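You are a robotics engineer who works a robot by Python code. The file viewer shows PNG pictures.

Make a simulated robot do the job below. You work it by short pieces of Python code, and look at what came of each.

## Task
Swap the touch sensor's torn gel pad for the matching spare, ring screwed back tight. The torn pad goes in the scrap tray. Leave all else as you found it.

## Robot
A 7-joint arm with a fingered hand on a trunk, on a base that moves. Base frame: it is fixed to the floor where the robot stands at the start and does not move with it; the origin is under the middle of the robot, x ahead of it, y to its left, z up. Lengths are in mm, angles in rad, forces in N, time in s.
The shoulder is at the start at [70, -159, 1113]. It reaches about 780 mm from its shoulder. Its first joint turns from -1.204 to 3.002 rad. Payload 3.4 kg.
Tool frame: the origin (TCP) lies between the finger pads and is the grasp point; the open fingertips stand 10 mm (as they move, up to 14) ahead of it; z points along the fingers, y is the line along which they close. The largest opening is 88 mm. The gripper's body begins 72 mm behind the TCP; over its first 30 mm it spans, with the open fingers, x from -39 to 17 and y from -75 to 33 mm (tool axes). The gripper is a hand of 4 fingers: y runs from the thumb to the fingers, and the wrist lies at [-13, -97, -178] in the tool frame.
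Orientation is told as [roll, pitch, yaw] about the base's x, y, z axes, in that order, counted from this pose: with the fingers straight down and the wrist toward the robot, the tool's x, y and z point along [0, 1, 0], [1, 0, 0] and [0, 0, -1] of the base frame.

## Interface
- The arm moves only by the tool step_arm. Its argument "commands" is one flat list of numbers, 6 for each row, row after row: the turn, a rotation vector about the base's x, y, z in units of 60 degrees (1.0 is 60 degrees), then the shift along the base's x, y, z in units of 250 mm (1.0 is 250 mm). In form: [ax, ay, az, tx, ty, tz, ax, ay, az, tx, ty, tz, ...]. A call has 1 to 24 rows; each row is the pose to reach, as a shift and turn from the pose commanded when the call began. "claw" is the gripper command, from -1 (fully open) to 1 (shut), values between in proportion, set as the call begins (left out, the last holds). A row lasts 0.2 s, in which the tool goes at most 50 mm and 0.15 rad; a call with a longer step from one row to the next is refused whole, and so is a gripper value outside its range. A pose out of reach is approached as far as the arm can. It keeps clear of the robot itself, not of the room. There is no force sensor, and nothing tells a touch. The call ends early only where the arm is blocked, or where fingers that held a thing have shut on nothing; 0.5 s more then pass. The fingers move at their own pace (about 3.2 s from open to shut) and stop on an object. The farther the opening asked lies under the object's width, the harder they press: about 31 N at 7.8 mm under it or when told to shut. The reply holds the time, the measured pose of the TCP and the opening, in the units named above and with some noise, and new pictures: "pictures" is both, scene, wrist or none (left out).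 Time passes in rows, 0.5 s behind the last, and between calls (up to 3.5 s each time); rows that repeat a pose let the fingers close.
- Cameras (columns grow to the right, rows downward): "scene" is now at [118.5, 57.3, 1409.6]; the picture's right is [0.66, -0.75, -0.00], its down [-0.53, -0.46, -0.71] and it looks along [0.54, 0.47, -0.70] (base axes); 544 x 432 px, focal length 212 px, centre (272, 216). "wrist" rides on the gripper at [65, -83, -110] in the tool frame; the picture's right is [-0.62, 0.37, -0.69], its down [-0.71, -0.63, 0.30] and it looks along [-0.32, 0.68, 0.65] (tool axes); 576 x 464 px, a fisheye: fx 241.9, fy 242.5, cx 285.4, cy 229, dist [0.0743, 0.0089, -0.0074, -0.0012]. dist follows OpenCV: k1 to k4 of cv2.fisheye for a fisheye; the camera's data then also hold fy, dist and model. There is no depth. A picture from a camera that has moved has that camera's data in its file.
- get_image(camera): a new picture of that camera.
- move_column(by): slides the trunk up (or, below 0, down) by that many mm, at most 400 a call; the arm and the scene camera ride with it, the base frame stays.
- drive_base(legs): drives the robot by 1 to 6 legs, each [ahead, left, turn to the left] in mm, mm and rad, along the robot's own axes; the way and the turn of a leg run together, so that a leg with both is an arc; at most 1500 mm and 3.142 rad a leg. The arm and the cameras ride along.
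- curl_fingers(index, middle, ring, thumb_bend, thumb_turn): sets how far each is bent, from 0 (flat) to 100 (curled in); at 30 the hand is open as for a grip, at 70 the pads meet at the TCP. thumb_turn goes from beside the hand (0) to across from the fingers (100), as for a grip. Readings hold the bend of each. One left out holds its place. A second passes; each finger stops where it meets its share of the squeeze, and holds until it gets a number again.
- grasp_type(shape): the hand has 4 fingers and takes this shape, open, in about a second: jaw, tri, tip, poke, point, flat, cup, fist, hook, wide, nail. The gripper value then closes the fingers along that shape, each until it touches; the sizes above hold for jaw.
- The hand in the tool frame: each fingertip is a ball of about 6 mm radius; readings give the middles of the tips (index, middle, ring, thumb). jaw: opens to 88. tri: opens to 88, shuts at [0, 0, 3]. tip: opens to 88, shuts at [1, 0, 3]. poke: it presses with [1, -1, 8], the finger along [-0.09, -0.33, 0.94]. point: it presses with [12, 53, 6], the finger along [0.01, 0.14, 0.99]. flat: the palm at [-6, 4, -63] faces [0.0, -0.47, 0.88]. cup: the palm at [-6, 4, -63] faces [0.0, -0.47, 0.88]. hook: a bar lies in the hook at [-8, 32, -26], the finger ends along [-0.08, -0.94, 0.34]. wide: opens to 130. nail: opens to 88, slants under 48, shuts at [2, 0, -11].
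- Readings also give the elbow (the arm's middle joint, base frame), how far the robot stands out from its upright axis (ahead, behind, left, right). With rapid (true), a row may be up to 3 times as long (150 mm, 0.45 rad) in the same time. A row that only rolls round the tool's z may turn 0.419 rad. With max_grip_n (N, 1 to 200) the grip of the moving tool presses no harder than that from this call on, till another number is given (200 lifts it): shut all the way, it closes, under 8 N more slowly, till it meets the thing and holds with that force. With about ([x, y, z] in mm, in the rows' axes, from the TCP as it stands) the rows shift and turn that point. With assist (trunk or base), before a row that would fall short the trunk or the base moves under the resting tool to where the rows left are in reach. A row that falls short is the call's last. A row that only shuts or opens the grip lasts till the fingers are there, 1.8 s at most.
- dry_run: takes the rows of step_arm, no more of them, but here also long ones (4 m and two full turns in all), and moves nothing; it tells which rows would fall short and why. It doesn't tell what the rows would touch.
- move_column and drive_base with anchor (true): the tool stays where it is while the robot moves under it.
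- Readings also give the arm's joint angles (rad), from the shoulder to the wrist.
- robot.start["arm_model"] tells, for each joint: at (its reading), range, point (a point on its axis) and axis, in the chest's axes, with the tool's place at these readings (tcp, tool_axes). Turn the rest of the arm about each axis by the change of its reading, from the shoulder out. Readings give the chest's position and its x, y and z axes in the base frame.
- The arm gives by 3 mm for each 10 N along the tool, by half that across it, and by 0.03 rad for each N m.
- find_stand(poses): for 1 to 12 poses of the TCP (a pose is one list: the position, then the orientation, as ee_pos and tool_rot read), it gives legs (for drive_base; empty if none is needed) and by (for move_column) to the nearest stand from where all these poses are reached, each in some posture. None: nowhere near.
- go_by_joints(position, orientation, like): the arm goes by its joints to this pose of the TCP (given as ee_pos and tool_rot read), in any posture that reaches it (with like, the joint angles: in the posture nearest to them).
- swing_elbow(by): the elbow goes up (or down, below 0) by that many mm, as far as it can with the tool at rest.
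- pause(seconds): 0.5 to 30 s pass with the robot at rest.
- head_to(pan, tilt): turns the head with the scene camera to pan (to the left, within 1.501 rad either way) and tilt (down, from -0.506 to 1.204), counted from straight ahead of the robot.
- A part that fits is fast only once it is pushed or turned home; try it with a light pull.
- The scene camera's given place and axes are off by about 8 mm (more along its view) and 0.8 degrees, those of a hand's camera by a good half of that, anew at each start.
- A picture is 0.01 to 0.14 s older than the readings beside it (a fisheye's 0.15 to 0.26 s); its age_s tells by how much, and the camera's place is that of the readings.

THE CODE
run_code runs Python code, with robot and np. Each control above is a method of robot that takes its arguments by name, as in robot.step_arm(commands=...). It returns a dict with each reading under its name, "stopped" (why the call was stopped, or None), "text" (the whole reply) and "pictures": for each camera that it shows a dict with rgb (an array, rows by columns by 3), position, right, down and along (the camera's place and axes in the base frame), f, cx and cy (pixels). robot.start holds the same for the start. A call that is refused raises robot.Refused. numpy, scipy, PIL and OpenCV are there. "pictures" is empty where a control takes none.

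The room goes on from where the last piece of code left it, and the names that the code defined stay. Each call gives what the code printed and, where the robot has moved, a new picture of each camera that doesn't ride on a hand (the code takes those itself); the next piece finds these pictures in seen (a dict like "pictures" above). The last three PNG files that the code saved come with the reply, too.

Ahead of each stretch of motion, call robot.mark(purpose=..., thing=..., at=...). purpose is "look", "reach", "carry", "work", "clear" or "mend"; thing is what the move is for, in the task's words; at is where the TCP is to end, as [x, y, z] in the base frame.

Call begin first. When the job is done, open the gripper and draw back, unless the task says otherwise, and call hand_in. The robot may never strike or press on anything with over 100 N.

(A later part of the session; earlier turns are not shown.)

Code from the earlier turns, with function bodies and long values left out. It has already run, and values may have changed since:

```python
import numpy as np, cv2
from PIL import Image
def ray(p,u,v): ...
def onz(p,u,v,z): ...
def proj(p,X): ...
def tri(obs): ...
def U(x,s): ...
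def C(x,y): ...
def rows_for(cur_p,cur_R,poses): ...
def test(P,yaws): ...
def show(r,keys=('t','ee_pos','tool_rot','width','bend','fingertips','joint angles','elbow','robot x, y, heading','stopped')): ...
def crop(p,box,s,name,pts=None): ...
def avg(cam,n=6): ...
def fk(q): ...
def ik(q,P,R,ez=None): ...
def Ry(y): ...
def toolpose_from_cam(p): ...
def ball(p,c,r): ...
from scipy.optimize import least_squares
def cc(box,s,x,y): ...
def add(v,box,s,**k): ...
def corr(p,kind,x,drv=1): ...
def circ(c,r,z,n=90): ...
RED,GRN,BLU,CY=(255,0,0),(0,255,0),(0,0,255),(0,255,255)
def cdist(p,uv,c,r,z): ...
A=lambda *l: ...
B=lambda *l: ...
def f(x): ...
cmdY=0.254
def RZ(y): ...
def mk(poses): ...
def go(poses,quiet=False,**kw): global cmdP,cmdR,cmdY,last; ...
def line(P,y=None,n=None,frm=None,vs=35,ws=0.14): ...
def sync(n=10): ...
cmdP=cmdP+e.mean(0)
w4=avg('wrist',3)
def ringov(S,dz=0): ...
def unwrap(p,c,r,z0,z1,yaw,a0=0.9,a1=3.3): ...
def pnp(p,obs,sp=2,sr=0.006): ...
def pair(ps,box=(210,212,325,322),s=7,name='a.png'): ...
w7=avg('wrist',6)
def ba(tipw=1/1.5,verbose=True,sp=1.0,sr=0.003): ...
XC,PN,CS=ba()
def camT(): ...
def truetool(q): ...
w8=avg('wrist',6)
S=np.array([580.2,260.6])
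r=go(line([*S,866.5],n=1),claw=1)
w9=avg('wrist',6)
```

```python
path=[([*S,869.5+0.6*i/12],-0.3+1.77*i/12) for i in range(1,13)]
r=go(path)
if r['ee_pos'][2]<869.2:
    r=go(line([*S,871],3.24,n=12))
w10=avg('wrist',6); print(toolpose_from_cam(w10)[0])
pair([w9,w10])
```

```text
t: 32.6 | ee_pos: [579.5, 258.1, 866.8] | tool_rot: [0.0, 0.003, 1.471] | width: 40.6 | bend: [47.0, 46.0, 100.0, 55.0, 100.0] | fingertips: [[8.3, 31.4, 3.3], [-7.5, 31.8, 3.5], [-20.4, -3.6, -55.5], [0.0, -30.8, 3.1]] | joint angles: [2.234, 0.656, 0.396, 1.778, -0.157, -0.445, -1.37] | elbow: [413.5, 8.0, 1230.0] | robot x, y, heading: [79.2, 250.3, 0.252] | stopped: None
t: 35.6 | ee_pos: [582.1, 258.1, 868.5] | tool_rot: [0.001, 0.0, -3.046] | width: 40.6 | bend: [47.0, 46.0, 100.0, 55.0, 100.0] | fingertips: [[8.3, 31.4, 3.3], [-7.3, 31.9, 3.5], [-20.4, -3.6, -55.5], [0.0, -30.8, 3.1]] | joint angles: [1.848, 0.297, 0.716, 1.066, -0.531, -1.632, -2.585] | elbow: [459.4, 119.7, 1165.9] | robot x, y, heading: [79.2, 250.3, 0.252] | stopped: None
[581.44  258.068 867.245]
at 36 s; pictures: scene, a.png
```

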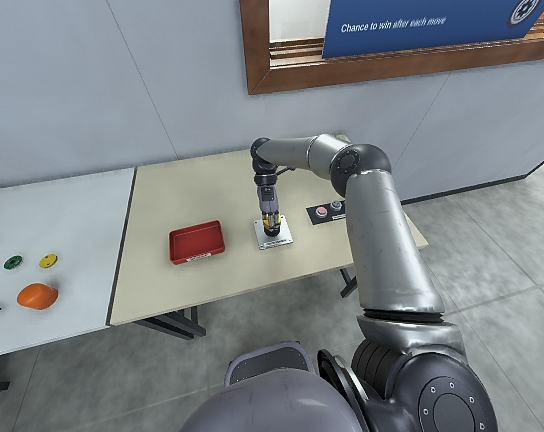

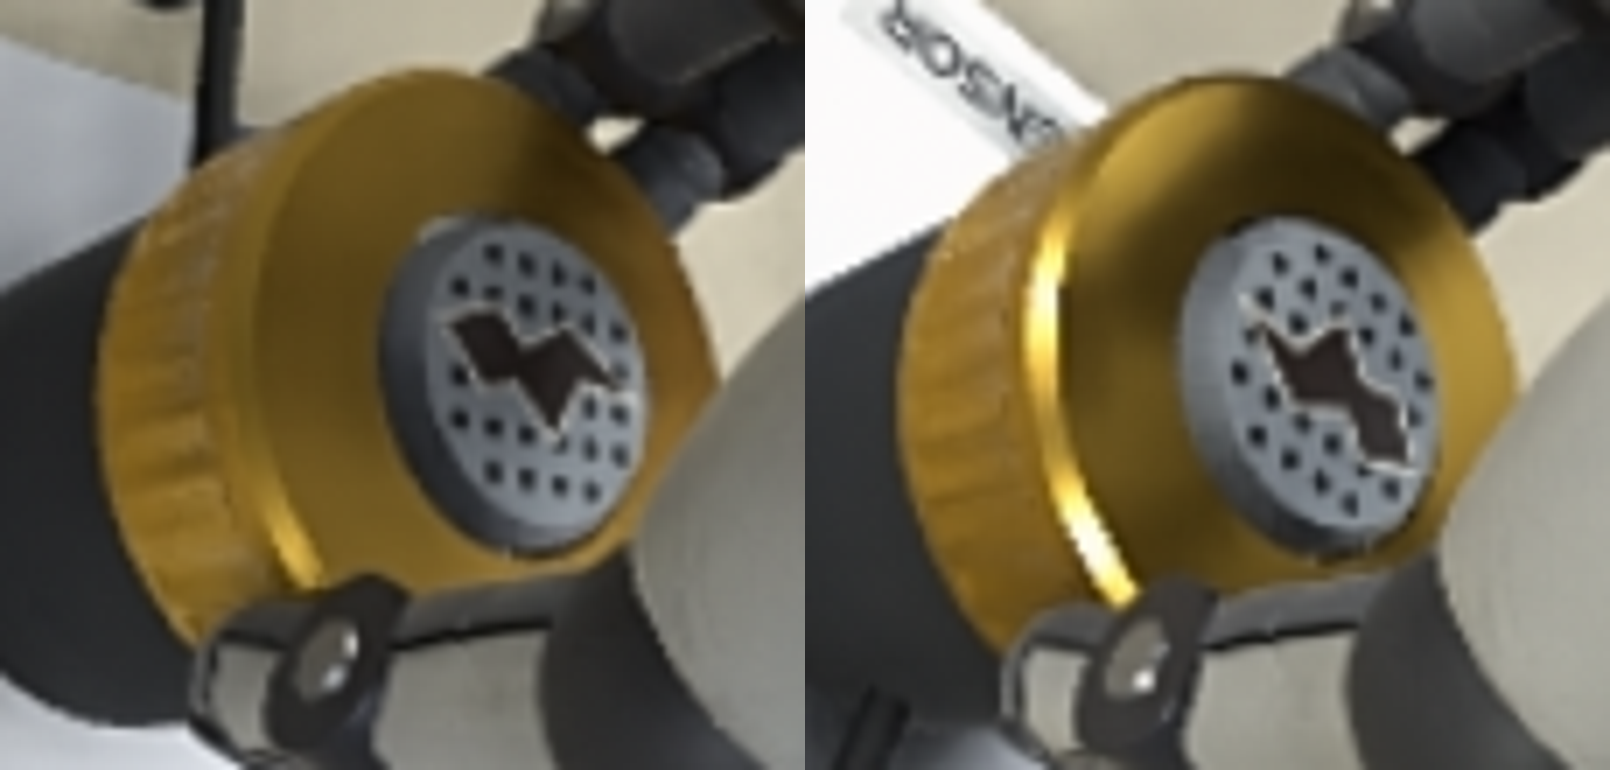

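```python
S=np.array([580.6,259.6])
def regrip(z,y):
    r=go(line([*S,z],n=4),claw=-0.76)
    assert r['width']>70
    r=go(line([*S,z],y,n=int(np.ceil(abs(y-cmdY)/0.2))))
    assert not r['stopped']
    r=go(line([*S,z],n=1),claw=1)
    return r
r=regrip(867.5,-0.3); z0=r['ee_pos'][2]
w11=avg('wrist',6)
for k in range(3):
    ya=cmdY
    r=go([([*S,871.3+0.4*(k+i/8)],ya+1.18*i/8) for i in range(1,9)])
    if r['ee_pos'][2]-z0>2.6+0.4*k or r['stopped']: print('free?');break
w12=avg('wrist',6); print(toolpose_from_cam(w12)[0])
pair([w11,w12])
```

```text
t: 37.9 | ee_pos: [581.6, 260.5, 866.9] | tool_rot: [-0.001, -0.002, -3.044] | width: 77.8 | bend: [35.0, 34.0, 95.0, 35.0, 98.0] | fingertips: [[7.5, 45.3, 3.0], [-6.8, 45.0, 4.0], [-21.1, -6.2, -47.6], [0.0, -46.1, 1.9]] | joint angles: [1.845, 0.293, 0.716, 1.061, -0.529, -1.632, -2.588] | elbow: [463.3, 120.3, 1168.8] | robot x, y, heading: [79.2, 250.2, 0.252] | stopped: None
t: 42.1 | ee_pos: [581.8, 260.2, 867.4] | tool_rot: [0.006, -0.002, -0.302] | width: 77.8 | bend: [35.0, 34.0, 95.0, 35.0, 98.0] | fingertips: [[7.5, 45.3, 3.0], [-6.8, 45.0, 4.0], [-21.1, -6.2, -47.6], [0.0, -46.1, 1.9]] | joint angles: [2.454, -0.188, 0.169, 2.051, 1.358, 0.428, -0.625] | elbow: [361.3, 219.2, 1304.7] | robot x, y, heading: [79.2, 250.2, 0.252] | stopped: None
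t: 43.9 | ee_pos: [580.4, 259.0, 868.0] | tool_rot: [0.004, -0.001, -0.301] | width: 42.4 | bend: [46.0, 47.0, 99.0, 55.0, 99.0] | fingertips: [[7.7, 31.8, 4.1], [-7.8, 31.3, 2.6], [-20.4, -5.5, -50.6], [1.0, -30.5, 3.0]] | joint angles: [2.454, -0.188, 0.171, 2.053, 1.358, 0.428, -0.625] | elbow: [361.3, 219.2, 1304.7] | robot x, y, heading: [79.2, 250.3, 0.252] | stopped: None
t: 46.1 | ee_pos: [581.1, 259.1, 869.0] | tool_rot: [-0.002, 0.005, 0.875] | width: 40.9 | bend: [47.0, 47.0, 100.0, 55.0, 100.0] | fingertips: [[7.7, 30.5, 3.7], [-7.8, 31.3, 2.6], [-21.4, -2.8, -55.3], [0.3, -30.7, 3.1]] | joint angles: [2.391, 0.469, 0.215, 2.016, 0.059, 0.051, -0.96] | elbow: [401.8, 44.8, 1278.8] | robot x, y, heading: [79.2, 250.3, 0.254] | stopped: None
t: 48.1 | ee_pos: [581.3, 259.3, 869.1] | tool_rot: [0.002, -0.005, 2.06] | width: 40.8 | bend: [47.0, 47.0, 100.0, 55.0, 99.0] | fingertips: [[7.2, 31.3, 3.6], [-8.6, 31.6, 4.7], [-21.4, -2.8, -55.3], [1.2, -31.0, 2.8]] | joint angles: [2.033, 0.625, 0.607, 1.484, -0.264, -0.953, -1.756] | elbow: [437.8, 23.7, 1197.9] | robot x, y, heading: [79.2, 250.3, 0.252] | stopped: None
t: 50.2 | ee_pos: [580.9, 259.4, 869.2] | tool_rot: [-0.004, -0.005, -3.043] | width: 40.9 | bend: [47.0, 47.0, 100.0, 55.0, 100.0] | fingertips: [[7.1, 30.4, 4.4], [-8.6, 31.6, 4.7], [-21.4, -2.8, -55.3], [1.2, -31.0, 2.8]] | joint angles: [1.843, 0.302, 0.728, 1.065, -0.538, -1.637, -2.585] | elbow: [461.1, 119.1, 1166.7] | robot x, y, heading: [79.2, 250.2, 0.252] | stopped: None
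[579.502 258.313 867.686]
at 50 s; pictures: scene, a.png
```

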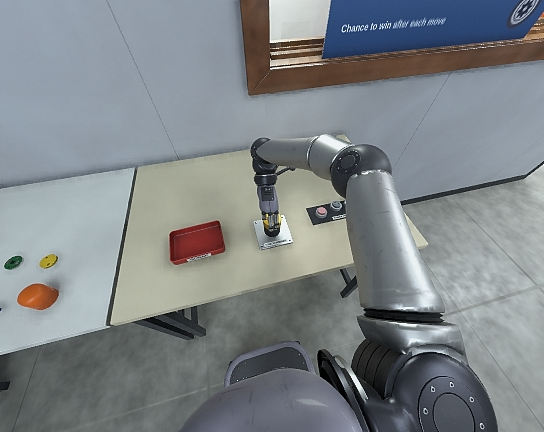

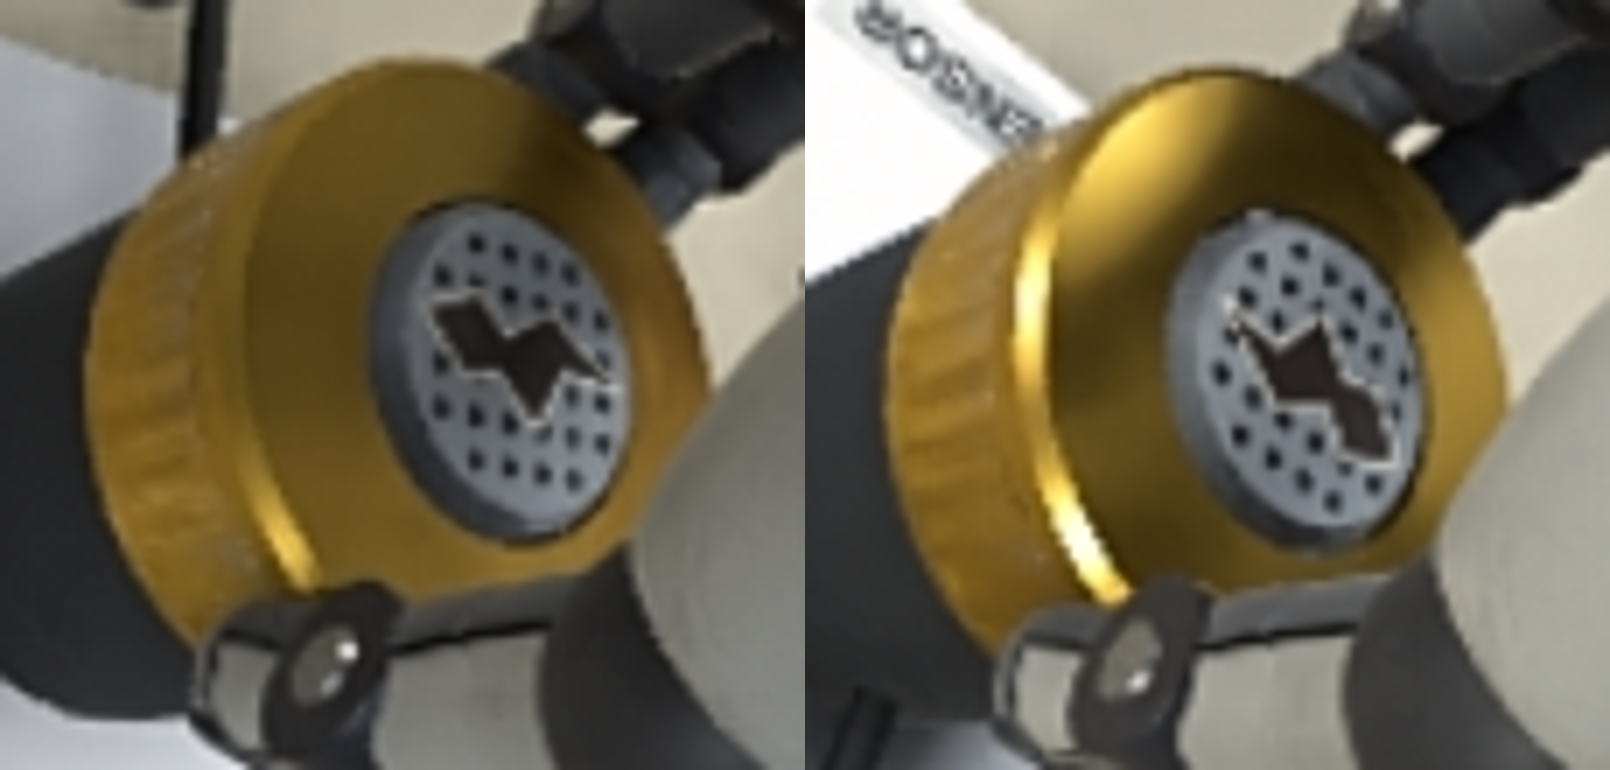

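```python
r=regrip(868.0,-0.3); z0=r['ee_pos'][2]
w13=avg('wrist',6)
for k in range(3):
    ya=cmdY
    r=go([([*S,872.0+0.3*(k+i/8)],ya+1.18*i/8) for i in range(1,9)])
    if r['ee_pos'][2]-z0>2.4+0.3*k or r['stopped']: print('free?');break
w14=avg('wrist',6); print(toolpose_from_cam(w14)[0])
pair([w13,w14])
```

```text
t: 51.6 | ee_pos: [580.1, 260.0, 869.3] | tool_rot: [-0.004, -0.005, -3.043] | width: 79.4 | bend: [34.0, 34.0, 95.0, 35.0, 98.0] | fingertips: [[7.5, 45.4, 4.0], [-6.7, 45.2, 2.9], [-21.2, -6.7, -46.5], [0.3, -45.7, 1.9]] | joint angles: [1.836, 0.298, 0.728, 1.056, -0.536, -1.637, -2.588] | elbow: [459.4, 121.8, 1164.8] | robot x, y, heading: [79.2, 250.3, 0.252] | stopped: None
t: 55.9 | ee_pos: [580.2, 259.8, 869.4] | tool_rot: [-0.003, 0.002, -0.296] | width: 77.1 | bend: [35.0, 34.0, 95.0, 36.0, 98.0] | fingertips: [[6.8, 43.9, 4.6], [-6.7, 45.2, 2.9], [-21.3, -5.4, -46.4], [0.1, -45.1, 2.1]] | joint angles: [2.456, -0.206, 0.161, 2.047, 1.381, 0.408, -0.642] | elbow: [359.0, 220.6, 1306.5] | robot x, y, heading: [79.2, 250.2, 0.252] | stopped: None
t: 58.6 | ee_pos: [579.9, 260.0, 869.3] | tool_rot: [0.001, 0.004, -0.295] | width: 42.5 | bend: [47.0, 47.0, 100.0, 55.0, 99.0] | fingertips: [[7.3, 30.7, 4.4], [-7.2, 31.8, 3.1], [-21.2, -4.1, -55.6], [0.8, -30.8, 3.0]] | joint angles: [2.456, -0.202, 0.161, 2.046, 1.379, 0.407, -0.644] | elbow: [359.0, 220.6, 1306.5] | robot x, y, heading: [79.2, 250.3, 0.254] | stopped: None
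t: 60.7 | ee_pos: [580.3, 258.9, 868.6] | tool_rot: [0.0, 0.003, 0.88] | width: 41.2 | bend: [47.0, 46.0, 100.0, 55.0, 99.0] | fingertips: [[7.3, 30.7, 4.4], [-5.9, 31.5, 3.5], [-21.2, -4.1, -55.6], [0.8, -30.8, 3.0]] | joint angles: [2.388, 0.478, 0.216, 2.012, 0.056, 0.047, -0.967] | elbow: [402.7, 45.3, 1275.0] | robot x, y, heading: [79.2, 250.3, 0.254] | stopped: None
t: 62.9 | ee_pos: [580.7, 258.5, 868.9] | tool_rot: [0.001, -0.002, 2.058] | width: 41.4 | bend: [46.0, 46.0, 100.0, 55.0, 100.0] | fingertips: [[8.3, 32.4, 3.5], [-5.9, 31.5, 3.5], [-21.2, -4.1, -55.6], [0.0, -31.0, 2.6]] | joint angles: [2.035, 0.625, 0.6, 1.478, -0.258, -0.956, -1.763] | elbow: [438.6, 23.1, 1197.5] | robot x, y, heading: [79.2, 250.3, 0.252] | stopped: None
t: 65.0 | ee_pos: [582.2, 259.6, 869.4] | tool_rot: [-0.008, 0.003, -3.049] | width: 41.3 | bend: [46.0, 46.0, 100.0, 55.0, 99.0] | fingertips: [[8.3, 32.4, 3.5], [-6.9, 31.6, 4.1], [-21.2, -4.1, -55.6], [1.1, -31.1, 2.3]] | joint angles: [1.85, 0.304, 0.723, 1.07, -0.532, -1.627, -2.585] | elbow: [460.6, 113.5, 1167.2] | robot x, y, heading: [79.2, 250.2, 0.252] | stopped: None
[580.904 258.46  868.856]
at 65 s; pictures: scene, a.png
```

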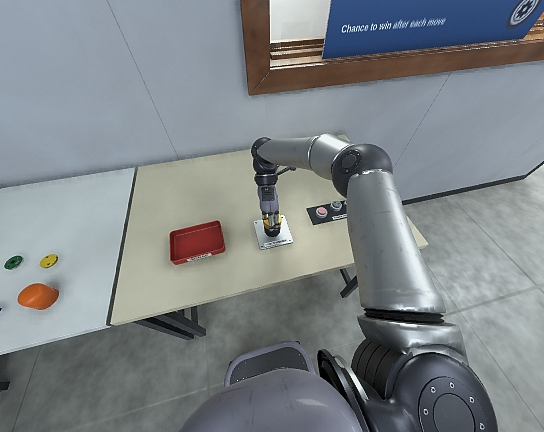

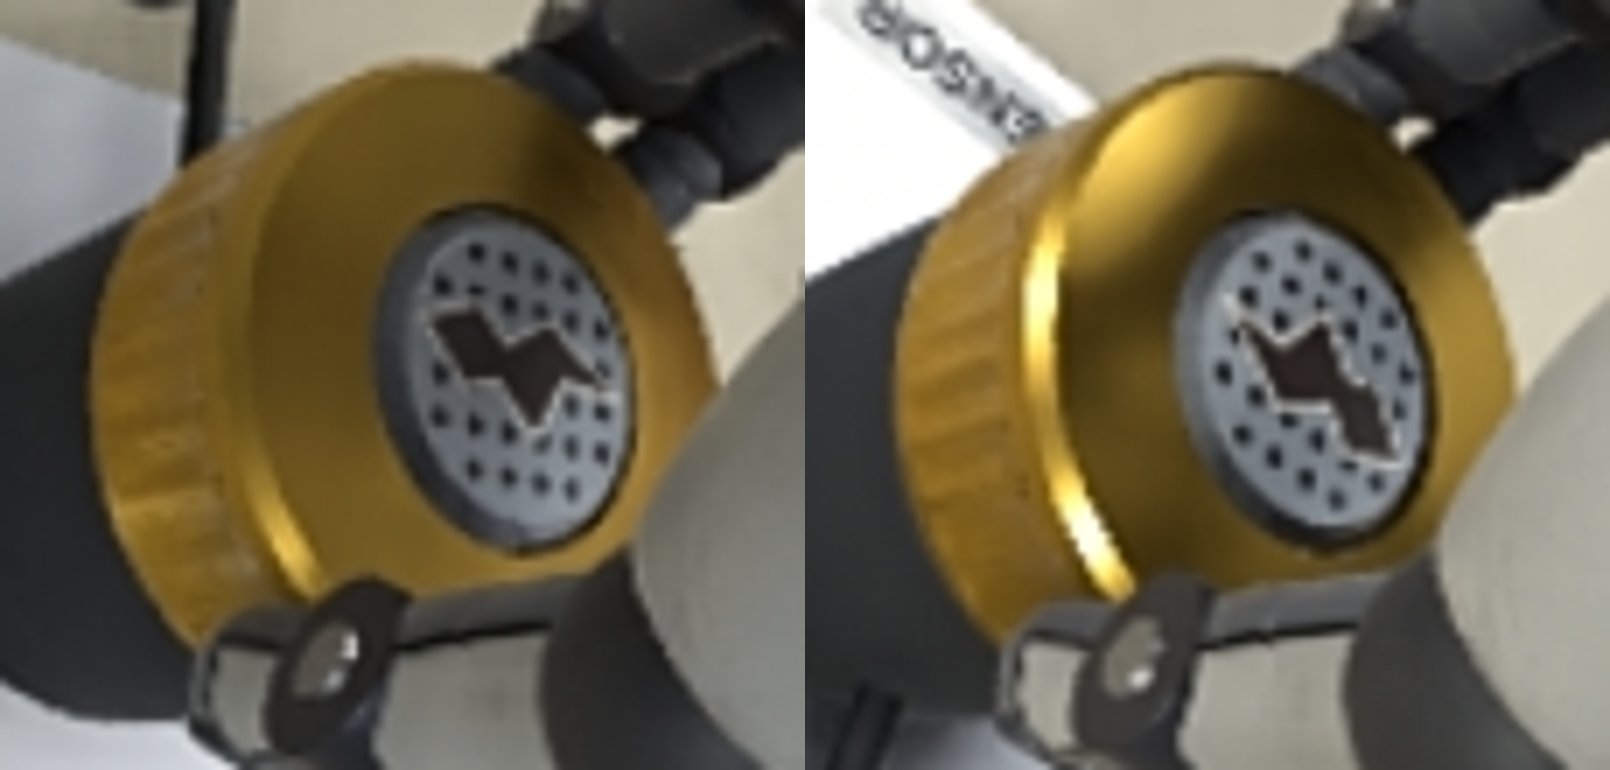

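```python
from scipy.ndimage import map_coordinates, gaussian_filter
w14=avg('wrist',6)
def edges(q,X,half=3.0,sign=0,ch=None):
    # X: ordered 3D points on a curve; returns sub-pixel edge points
    uv=proj(q,X);t=np.gradient(uv,axis=0);t/=np.linalg.norm(t,axis=1)[:,None];nrm=np.stack([-t[:,1],t[:,0]],1)
    s=np.arange(-half,half+1e-6,0.1);im=q['rgb'].astype(float)
    if ch is not None: im=(im@np.array(ch,float))[...,None]
    Pp=uv[:,None,:]+s[None,:,None]*nrm[:,None,:]
    g=np.stack([np.gradient(map_coordinates(im[...,c],[Pp[...,1],Pp[...,0]],order=3),axis=1) for c in range(im.shape[2])],-1)
    m=np.linalg.norm(g,axis=2) if sign==0 else sign*g.sum(2)
    m=gaussian_filter(m,(0.7,3));k=m.argmax(1)
    return Pp[np.arange(len(uv)),k], m.max(1)*10
def arc(c,r,z,a0,a1,n=40):
    t=np.linspace(a0,a1,n);return np.stack([c[0]+r*np.cos(t),c[1]+r*np.sin(t),np.full(n,z)],1)
def camAt(p,P,y):
    c=camT();Rt=Ry(y);q=dict(p)
    q['position']=np.array(P,float)+Rt@c['position']
    for k in('right','down','along'):q[k]=Rt@c[k]
    return q
def tearc(p):
    im=cv2.resize(p['rgb'][240:290,265:305],None,fx=8,fy=8,interpolation=cv2.INTER_CUBIC).astype(float)
    m=((im.mean(2)<75)&(im[...,0]>im[...,2]-3)&(im[...,0]<im[...,2]+25)).astype(np.uint8)
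    m=cv2.morphologyEx(m,cv2.MORPH_OPEN,cv2.getStructuringElement(cv2.MORPH_ELLIPSE,(15,15)))
    n,l,st,ce=cv2.connectedComponentsWithStats(m);k=1+st[1:,4].argmax()
    return np.array(cc((265,240),8,*ce[k])),st[k,4]
for nm,p in [('w4',w4),('w9',w9),('w11',w11),('w13',w13),('w8',w8),('w10',w10),('w12',w12),('w14',w14)]:
    q=camAt(p,[0,0,0],0);x=np.array([1,-1.,-16.5])
    for it in range(3):
        e1,_=edges(q,arc(x,29.1,x[2],1.7,2.85),ch=[1,0,-1])
        e2,_=edges(q,arc(x,27.8,x[2]+21,-1.0,0.6),ch=[1,0,-1])
        s=least_squares(lambda x:[cdist(q,u,x[:2],29.1,x[2]) for u in e1]+[cdist(q,u,x[:2],27.8,x[2]+21) for u in e2]+[(x[2]+16.5)*30],x,loss='soft_l1',f_scale=0.3);x=s.x
    t,a=tearc(p)
    print(nm,x,np.std(s.fun).round(2),t-proj(q,[x[0],x[1],x[2]+24])[0],a)
```

```text
w4 [  2.027  -2.538 -16.502] 0.64 [-1.066 -2.619] 10121
w9 [  1.551  -1.41  -16.5  ] 0.59 [-1.599 -1.794] 10442
w11 [  1.6     0.076 -16.501] 0.3 [-2.362 -1.693] 10751
w13 [  1.786  -0.571 -16.498] 0.48 [-3.427 -0.934] 10461
w8 [  0.773  -2.1   -16.502] 0.53 [1.025 1.526] 8926
w10 [  0.94   -1.434 -16.502] 0.53 [0.242 1.743] 8967
w12 [  0.134  -0.351 -16.503] 0.4 [-0.834  1.568] 9018
w14 [  1.409  -0.621 -16.502] 0.36 [-1.605  2.506] 8798
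at 65 s; pictures: none, as the robot has not moved
```

```python
def rise(p):
    q=camAt(p,[0,0,0],0);x=np.array([1,-1.,-16.5])
    for it in range(3):
        e1,_=edges(q,arc(x,29.1,x[2],1.7,2.85),ch=[1,0,-1])
        e2,_=edges(q,arc(x,27.8,x[2]+21,-1.0,0.6),ch=[1,0,-1])
        s=least_squares(lambda x:[cdist(q,u,x[:2],29.1,x[2]) for u in e1]+[cdist(q,u,x[:2],27.8,x[2]+21) for u in e2]+[(x[2]+16.5)*30],x,loss='soft_l1',f_scale=0.3);x=s.x
    t,a=tearc(p)
    print(x,np.std(s.fun).round(2),t-proj(q,[x[0],x[1],x[2]+24])[0],a)
r=regrip(868.7,-0.3); z0=r['ee_pos'][2]
w15=avg('wrist',6)
for k in range(3):
    ya=cmdY
    r=go([([*S,873.0+0.3*(k+i/8)],ya+1.18*i/8) for i in range(1,9)])
    if cmdP[2]-r['ee_pos'][2]<1.5 or r['stopped']: print('free?');break
w16=avg('wrist',6); print(toolpose_from_cam(w16)[0])
pair([w15,w16]); rise(w15);rise(w16)
```

```text
t: 67.1 | ee_pos: [580.4, 259.1, 869.7] | tool_rot: [-0.004, 0.001, -3.05] | width: 75.4 | bend: [35.0, 35.0, 96.0, 37.0, 98.0] | fingertips: [[6.6, 44.6, 2.9], [-7.0, 45.2, 3.1], [-21.2, -6.4, -46.9], [-0.2, -45.5, 0.7]] | joint angles: [1.847, 0.302, 0.721, 1.07, -0.531, -1.625, -2.585] | elbow: [459.2, 116.2, 1166.1] | robot x, y, heading: [79.2, 250.3, 0.252] | stopped: None
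t: 71.3 | ee_pos: [580.4, 259.4, 870.1] | tool_rot: [0.002, 0.001, -0.304] | width: 75.4 | bend: [35.0, 35.0, 96.0, 37.0, 98.0] | fingertips: [[6.6, 44.6, 2.9], [-7.0, 45.2, 3.1], [-21.2, -6.4, -46.9], [-0.2, -45.5, 0.7]] | joint angles: [2.457, -0.195, 0.168, 2.047, 1.386, 0.421, -0.648] | elbow: [358.6, 221.4, 1308.3] | robot x, y, heading: [79.2, 250.2, 0.252] | stopped: None
t: 73.1 | ee_pos: [578.9, 260.5, 869.5] | tool_rot: [0.0, 0.003, -0.299] | width: 43.3 | bend: [46.0, 46.0, 99.0, 55.0, 100.0] | fingertips: [[8.4, 32.6, 3.2], [-7.6, 33.4, 3.7], [-21.0, -5.7, -51.9], [0.2, -30.1, 3.1]] | joint angles: [2.457, -0.195, 0.169, 2.047, 1.384, 0.419, -0.648] | elbow: [358.6, 221.4, 1308.3] | robot x, y, heading: [79.2, 250.3, 0.254] | stopped: None
t: 75.3 | ee_pos: [580.5, 258.7, 869.1] | tool_rot: [-0.004, 0.002, 0.879] | width: 42.1 | bend: [46.0, 46.0, 100.0, 55.0, 99.0] | fingertips: [[7.9, 31.7, 3.3], [-8.6, 31.3, 3.1], [-20.4, -2.5, -54.9], [0.8, -30.5, 2.7]] | joint angles: [2.391, 0.476, 0.216, 2.019, 0.056, 0.054, -0.965] | elbow: [399.4, 42.9, 1278.7] | robot x, y, heading: [79.2, 250.3, 0.254] | stopped: None
t: 77.3 | ee_pos: [581.7, 258.3, 869.8] | tool_rot: [0.006, 0.0, 2.055] | width: 41.8 | bend: [46.0, 46.0, 100.0, 55.0, 100.0] | fingertips: [[7.9, 31.7, 3.3], [-8.6, 31.3, 3.1], [-20.4, -2.5, -54.9], [0.8, -30.5, 2.7]] | joint angles: [2.044, 0.618, 0.592, 1.484, -0.251, -0.955, -1.758] | elbow: [438.1, 24.8, 1200.8] | robot x, y, heading: [79.2, 250.2, 0.252] | stopped: None
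t: 79.4 | ee_pos: [582.0, 259.0, 871.0] | tool_rot: [-0.008, 0.0, -3.05] | width: 41.4 | bend: [46.0, 46.0, 100.0, 55.0, 100.0] | fingertips: [[8.5, 32.6, 2.7], [-5.3, 32.8, 3.6], [-20.4, -2.5, -54.9], [0.5, -29.7, 3.3]] | joint angles: [1.852, 0.302, 0.719, 1.068, -0.527, -1.632, -2.587] | elbow: [461.1, 119.6, 1169.5] | robot x, y, heading: [79.2, 250.3, 0.254] | stopped: None
[580.545 258.039 869.435]
[  2.935  -0.672 -16.499] 0.41 [-4.263 -0.416] 10365
[  1.837  -1.171 -16.501] 0.29 [-2.328  2.935] 8842
at 79 s; pictures: scene, a.png
```

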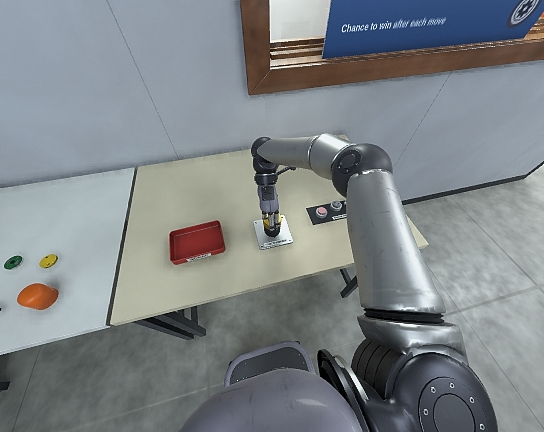

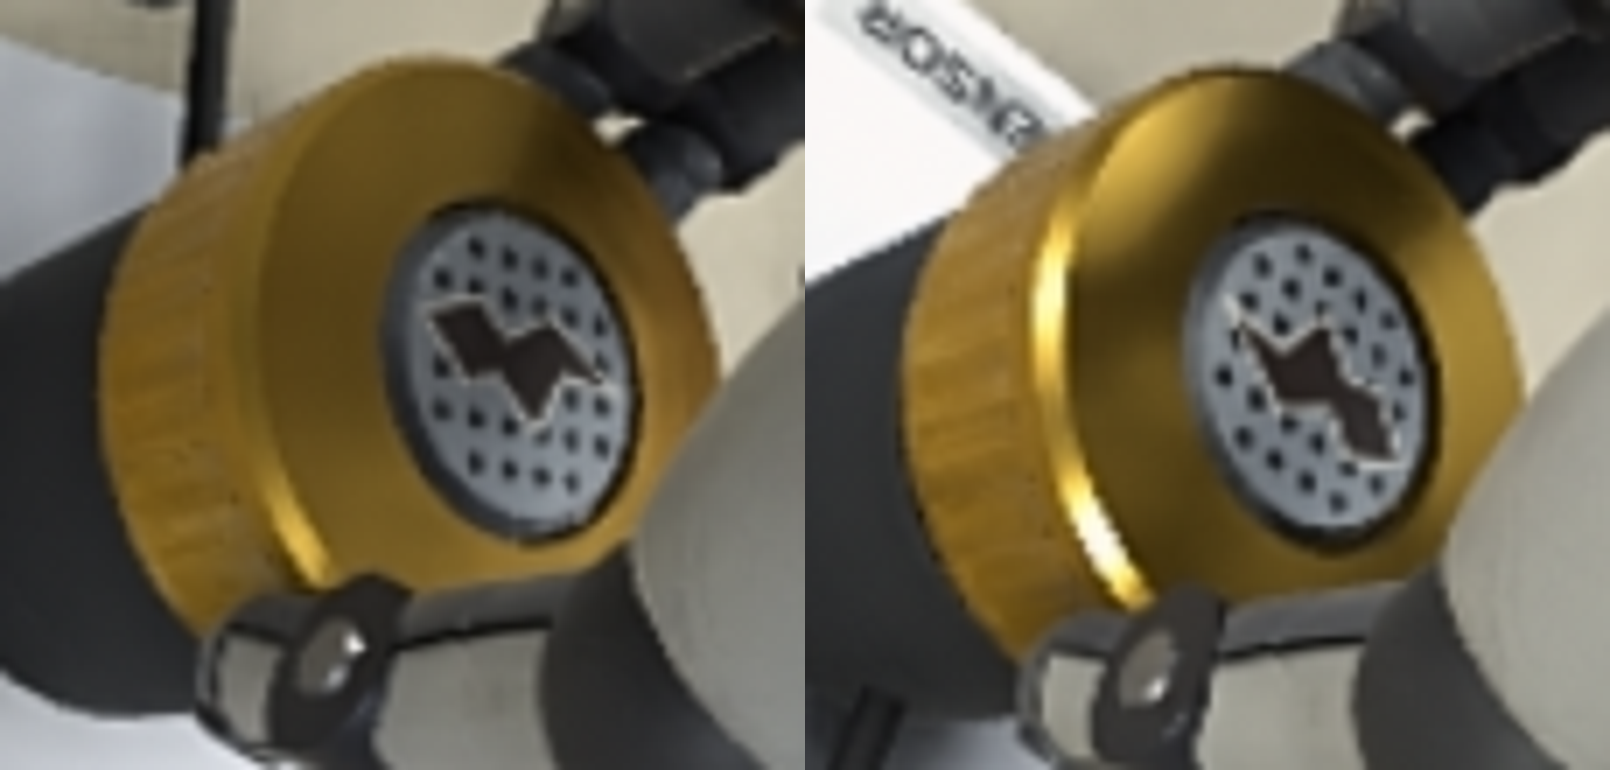

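```python
r=regrip(869.8,-0.3); z0=r['ee_pos'][2]
w17=avg('wrist',6)
for k,yb in enumerate((1.1,2.2,3.24)):
    ya=cmdY; n=int(np.ceil((yb-ya)/0.148))
    r=go([([*S,874.0+0.3*(k+i/n)],ya+(yb-ya)*i/n) for i in range(1,n+1)])
    if cmdP[2]-r['ee_pos'][2]<1.3 or r['stopped']: print('free?');break
w18=avg('wrist',6); print(toolpose_from_cam(w18)[0])
pair([w17,w18]); rise(w17);rise(w18)
```

```text
t: 80.8 | ee_pos: [581.4, 260.0, 869.3] | tool_rot: [-0.005, -0.002, -3.049] | width: 79.8 | bend: [35.0, 34.0, 95.0, 32.0, 99.0] | fingertips: [[7.6, 41.6, 4.8], [-7.1, 44.8, 2.5], [-20.5, -5.4, -46.9], [0.4, -45.9, 3.0]] | joint angles: [1.848, 0.298, 0.719, 1.065, -0.527, -1.632, -2.587] | elbow: [458.2, 120.5, 1167.4] | robot x, y, heading: [79.2, 250.2, 0.252] | stopped: None
t: 85.0 | ee_pos: [579.9, 260.6, 869.5] | tool_rot: [0.006, -0.002, -0.302] | width: 80.6 | bend: [35.0, 34.0, 95.0, 33.0, 98.0] | fingertips: [[7.6, 41.6, 4.8], [-7.1, 44.8, 2.5], [-20.5, -5.4, -46.9], [0.4, -45.9, 3.0]] | joint angles: [2.464, -0.225, 0.155, 2.053, 1.377, 0.396, -0.616] | elbow: [354.5, 227.6, 1308.3] | robot x, y, heading: [79.2, 250.2, 0.252] | stopped: None
t: 87.5 | ee_pos: [577.9, 261.3, 869.5] | tool_rot: [0.004, 0.001, -0.302] | width: 48.2 | bend: [43.0, 45.0, 100.0, 55.0, 99.0] | fingertips: [[6.9, 33.4, 5.3], [-7.2, 34.3, 2.5], [-20.9, -6.4, -52.0], [1.2, -28.7, 3.4]] | joint angles: [2.464, -0.225, 0.157, 2.054, 1.375, 0.394, -0.616] | elbow: [354.5, 227.6, 1308.3] | robot x, y, heading: [79.1, 250.3, 0.254] | stopped: None
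t: 90.1 | ee_pos: [578.8, 258.0, 873.1] | tool_rot: [0.001, 0.005, 1.096] | width: 47.2 | bend: [43.0, 45.0, 100.0, 55.0, 100.0] | fingertips: [[6.9, 33.4, 5.3], [-7.2, 34.3, 2.5], [-21.8, -3.3, -55.1], [-1.6, -29.3, 3.1]] | joint angles: [2.358, 0.564, 0.265, 1.943, -0.047, -0.131, -1.1] | elbow: [404.7, 20.3, 1265.1] | robot x, y, heading: [79.2, 250.2, 0.252] | stopped: None
free?
[578.364 258.4   871.491]
[  3.847  -0.722 -16.498] 0.45 [-5.373 -0.524] 10079
[  3.484  -1.254 -16.501] 0.37 [-6.991  0.735] 8579
at 90 s; pictures: scene, a.png
```

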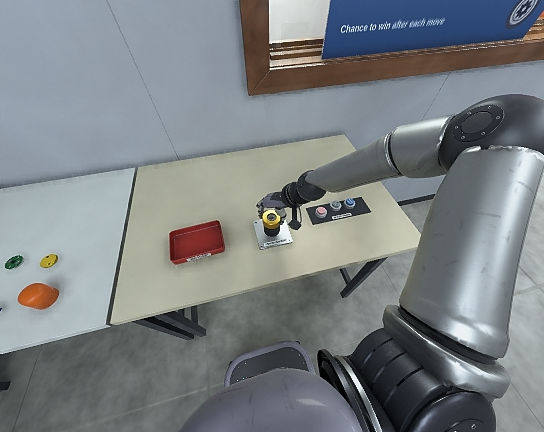

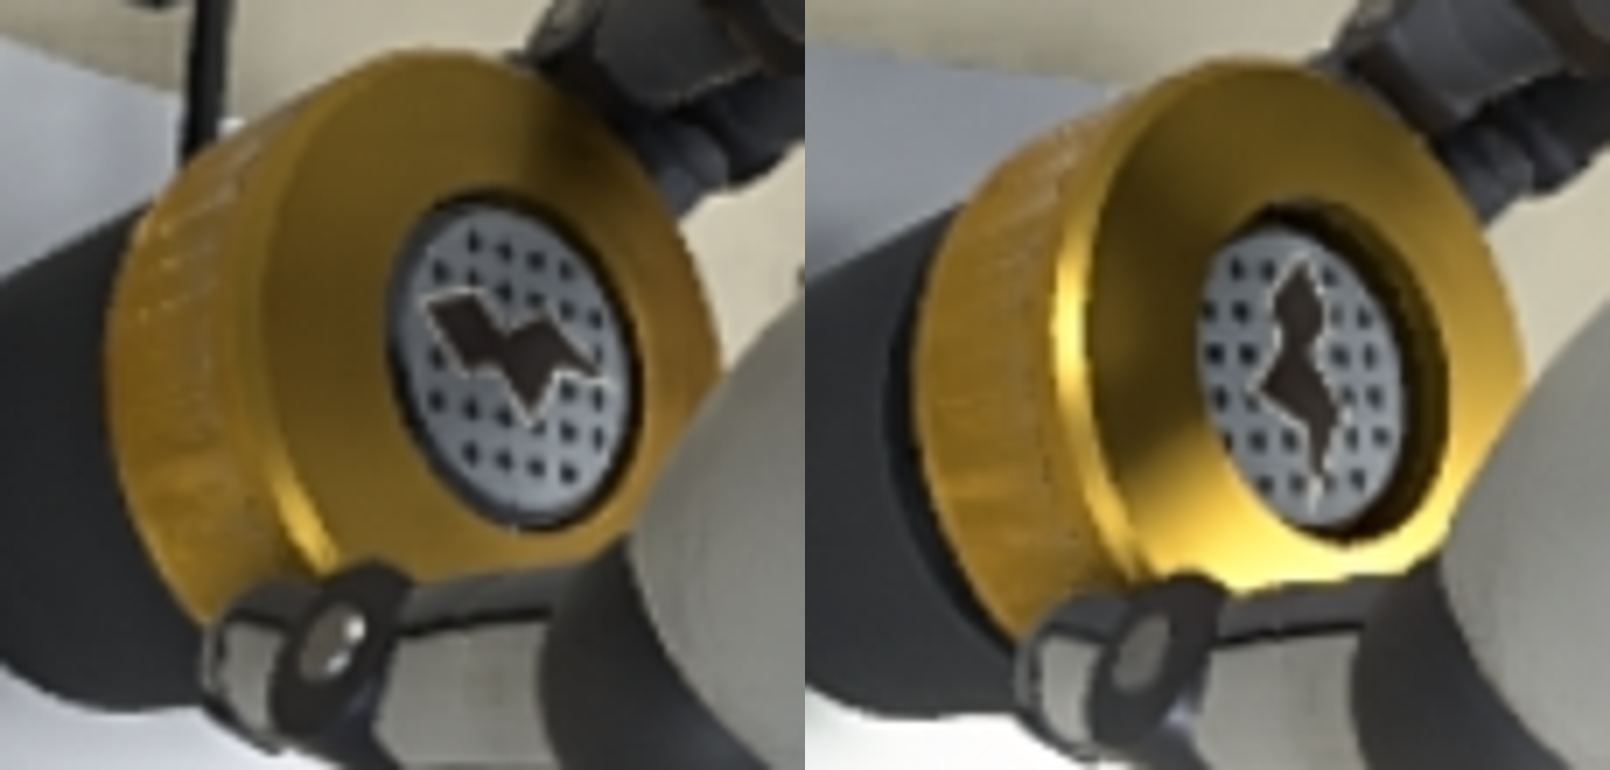

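```python
w18=avg('wrist',6)
RP=np.array([541,108.])
robot.mark(purpose='carry',thing='ring of the touch sensor',at=[541,108,815.5])
L=S+np.array([-1.3,-1.5])
r=go([([*L,z],1.1) for z in (878,884,892,902,912)],pictures='wrist')
w19=r['pictures']['wrist']
assert r['width']>35
r=go([([*(L+(RP-L)*s_),z],1.1) for s_,z in ((0.15,918),(0.38,916),(0.62,903),(0.82,880),(0.95,855),(1,835),(1,826))])
r=robot.pause(seconds=0.5);show(r)
w20=avg('wrist',6); p2=avg('scene',4)
pair([w18,w19,w20],box=(170,190,340,360),s=4)
Image.fromarray(w20['rgb']).resize((1152,928),Image.LANCZOS).save('w.png')
crop(p2,(230,180,390,290),7,'c.png')
```

```text
t: 91.6 | ee_pos: [579.6, 258.2, 910.9] | tool_rot: [0.001, -0.001, 1.095] | width: 47.0 | bend: [43.0, 44.0, 100.0, 60.0, 100.0] | fingertips: [[6.9, 33.4, 5.3], [-7.2, 34.3, 2.5], [-21.8, -3.3, -55.1], [-1.6, -29.3, 3.1]] | joint angles: [2.484, 0.543, 0.232, 1.963, -0.033, -0.206, -1.059] | elbow: [386.3, 22.5, 1286.6] | robot x, y, heading: [79.2, 250.3, 0.252] | stopped: None
t: 93.8 | ee_pos: [541.2, 108.0, 825.4] | tool_rot: [0.001, -0.001, 1.095] | width: 47.2 | bend: [43.0, 44.0, 100.0, 59.0, 100.0] | fingertips: [[6.0, 33.8, 5.3], [-7.2, 34.3, 2.5], [-21.8, -3.3, -55.1], [-1.6, -29.3, 3.1]] | joint angles: [2.59, 1.026, -0.133, 2.016, -0.29, -0.244, -1.365] | elbow: [341.8, -94.5, 1220.4] | robot x, y, heading: [79.2, 250.3, 0.252] | stopped: None
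t: 94.3 | ee_pos: [541.1, 108.1, 825.5] | tool_rot: [0.0, -0.001, 1.097] | width: 47.2 | bend: [43.0, 45.0, 100.0, 55.0, 100.0] | fingertips: [[6.0, 33.8, 5.3], [-7.2, 34.3, 2.5], [-21.8, -3.3, -55.1], [-0.4, -29.1, 3.2]] | joint angles: [2.59, 1.026, -0.133, 2.016, -0.29, -0.244, -1.365] | elbow: [341.8, -94.5, 1220.4] | robot x, y, heading: [79.2, 250.2, 0.252] | stopped: None
at 94 s; pictures: scene, w.png, c.png
```

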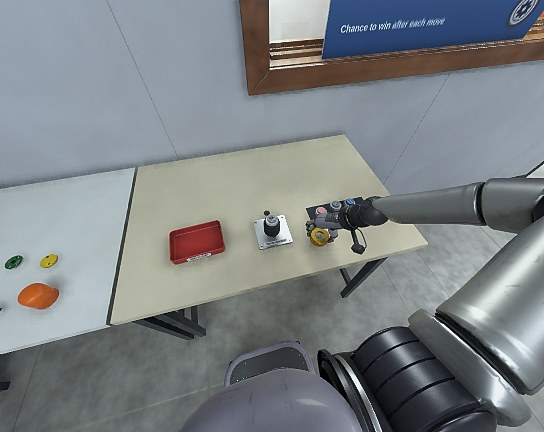

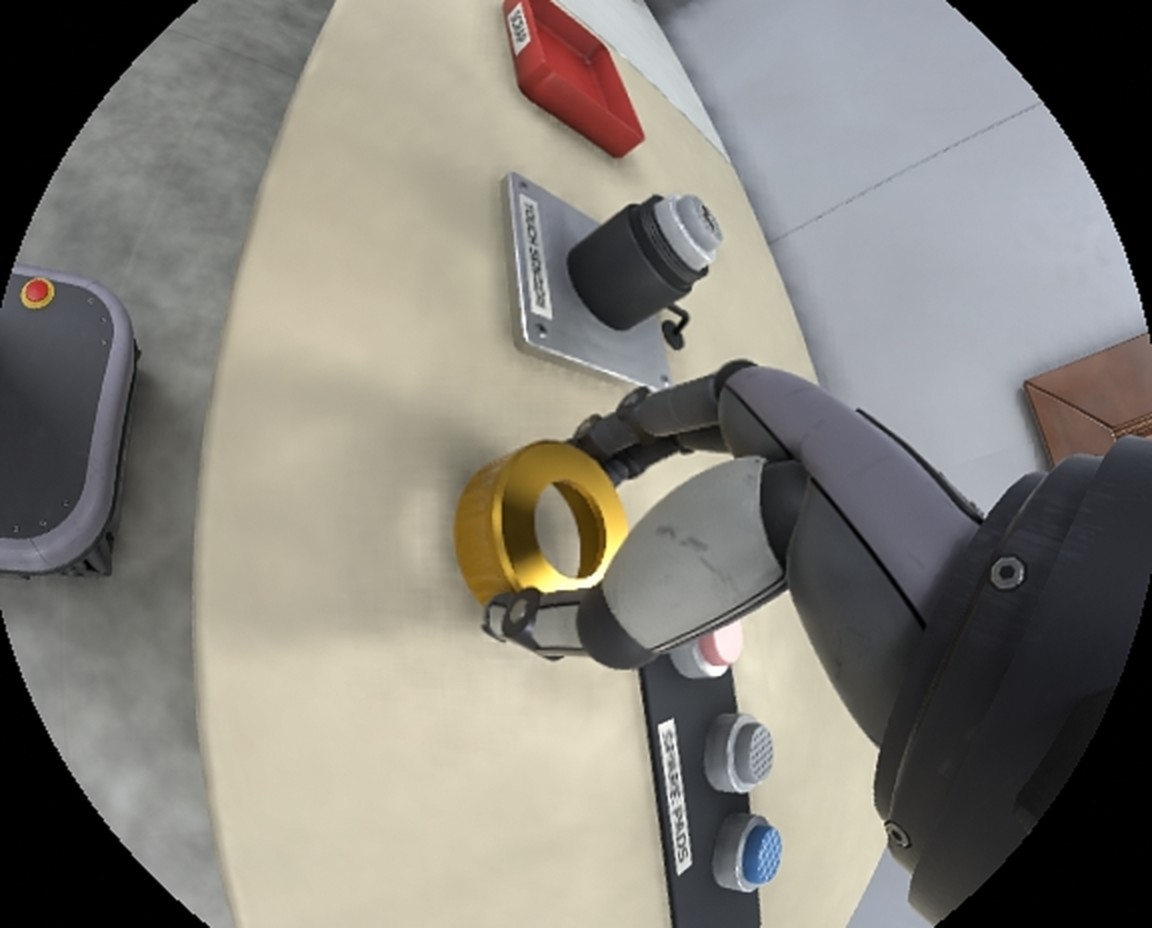

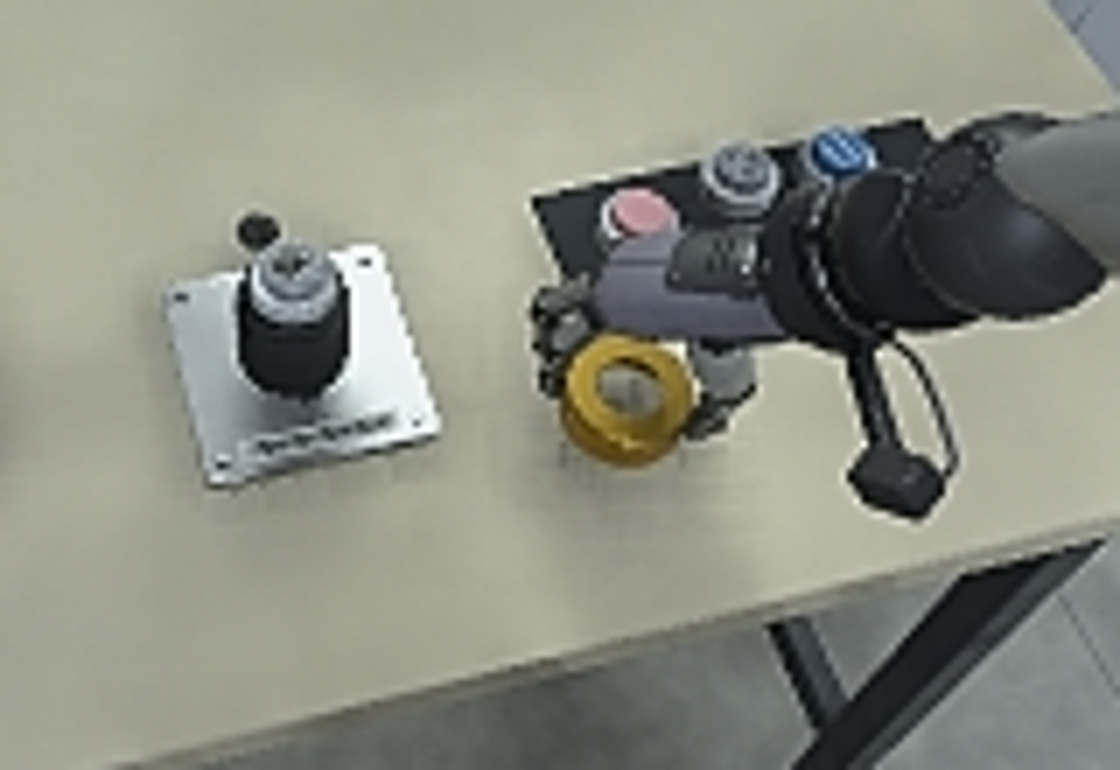

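```python
q20=corr(w20,'w',XC)
crop(q20,(240,75,375,205),8,'b.png',[(np.array(list(PN.values())),GRN)])
crop(q20,(305,300,405,464),7,'c.png',[(np.array(list(PN.values())),GRN)])
pair([w18,w19,w20],box=(170,200,320,360),s=4)
```

```text
at 94 s; pictures: b.png, c.png, a.png
```

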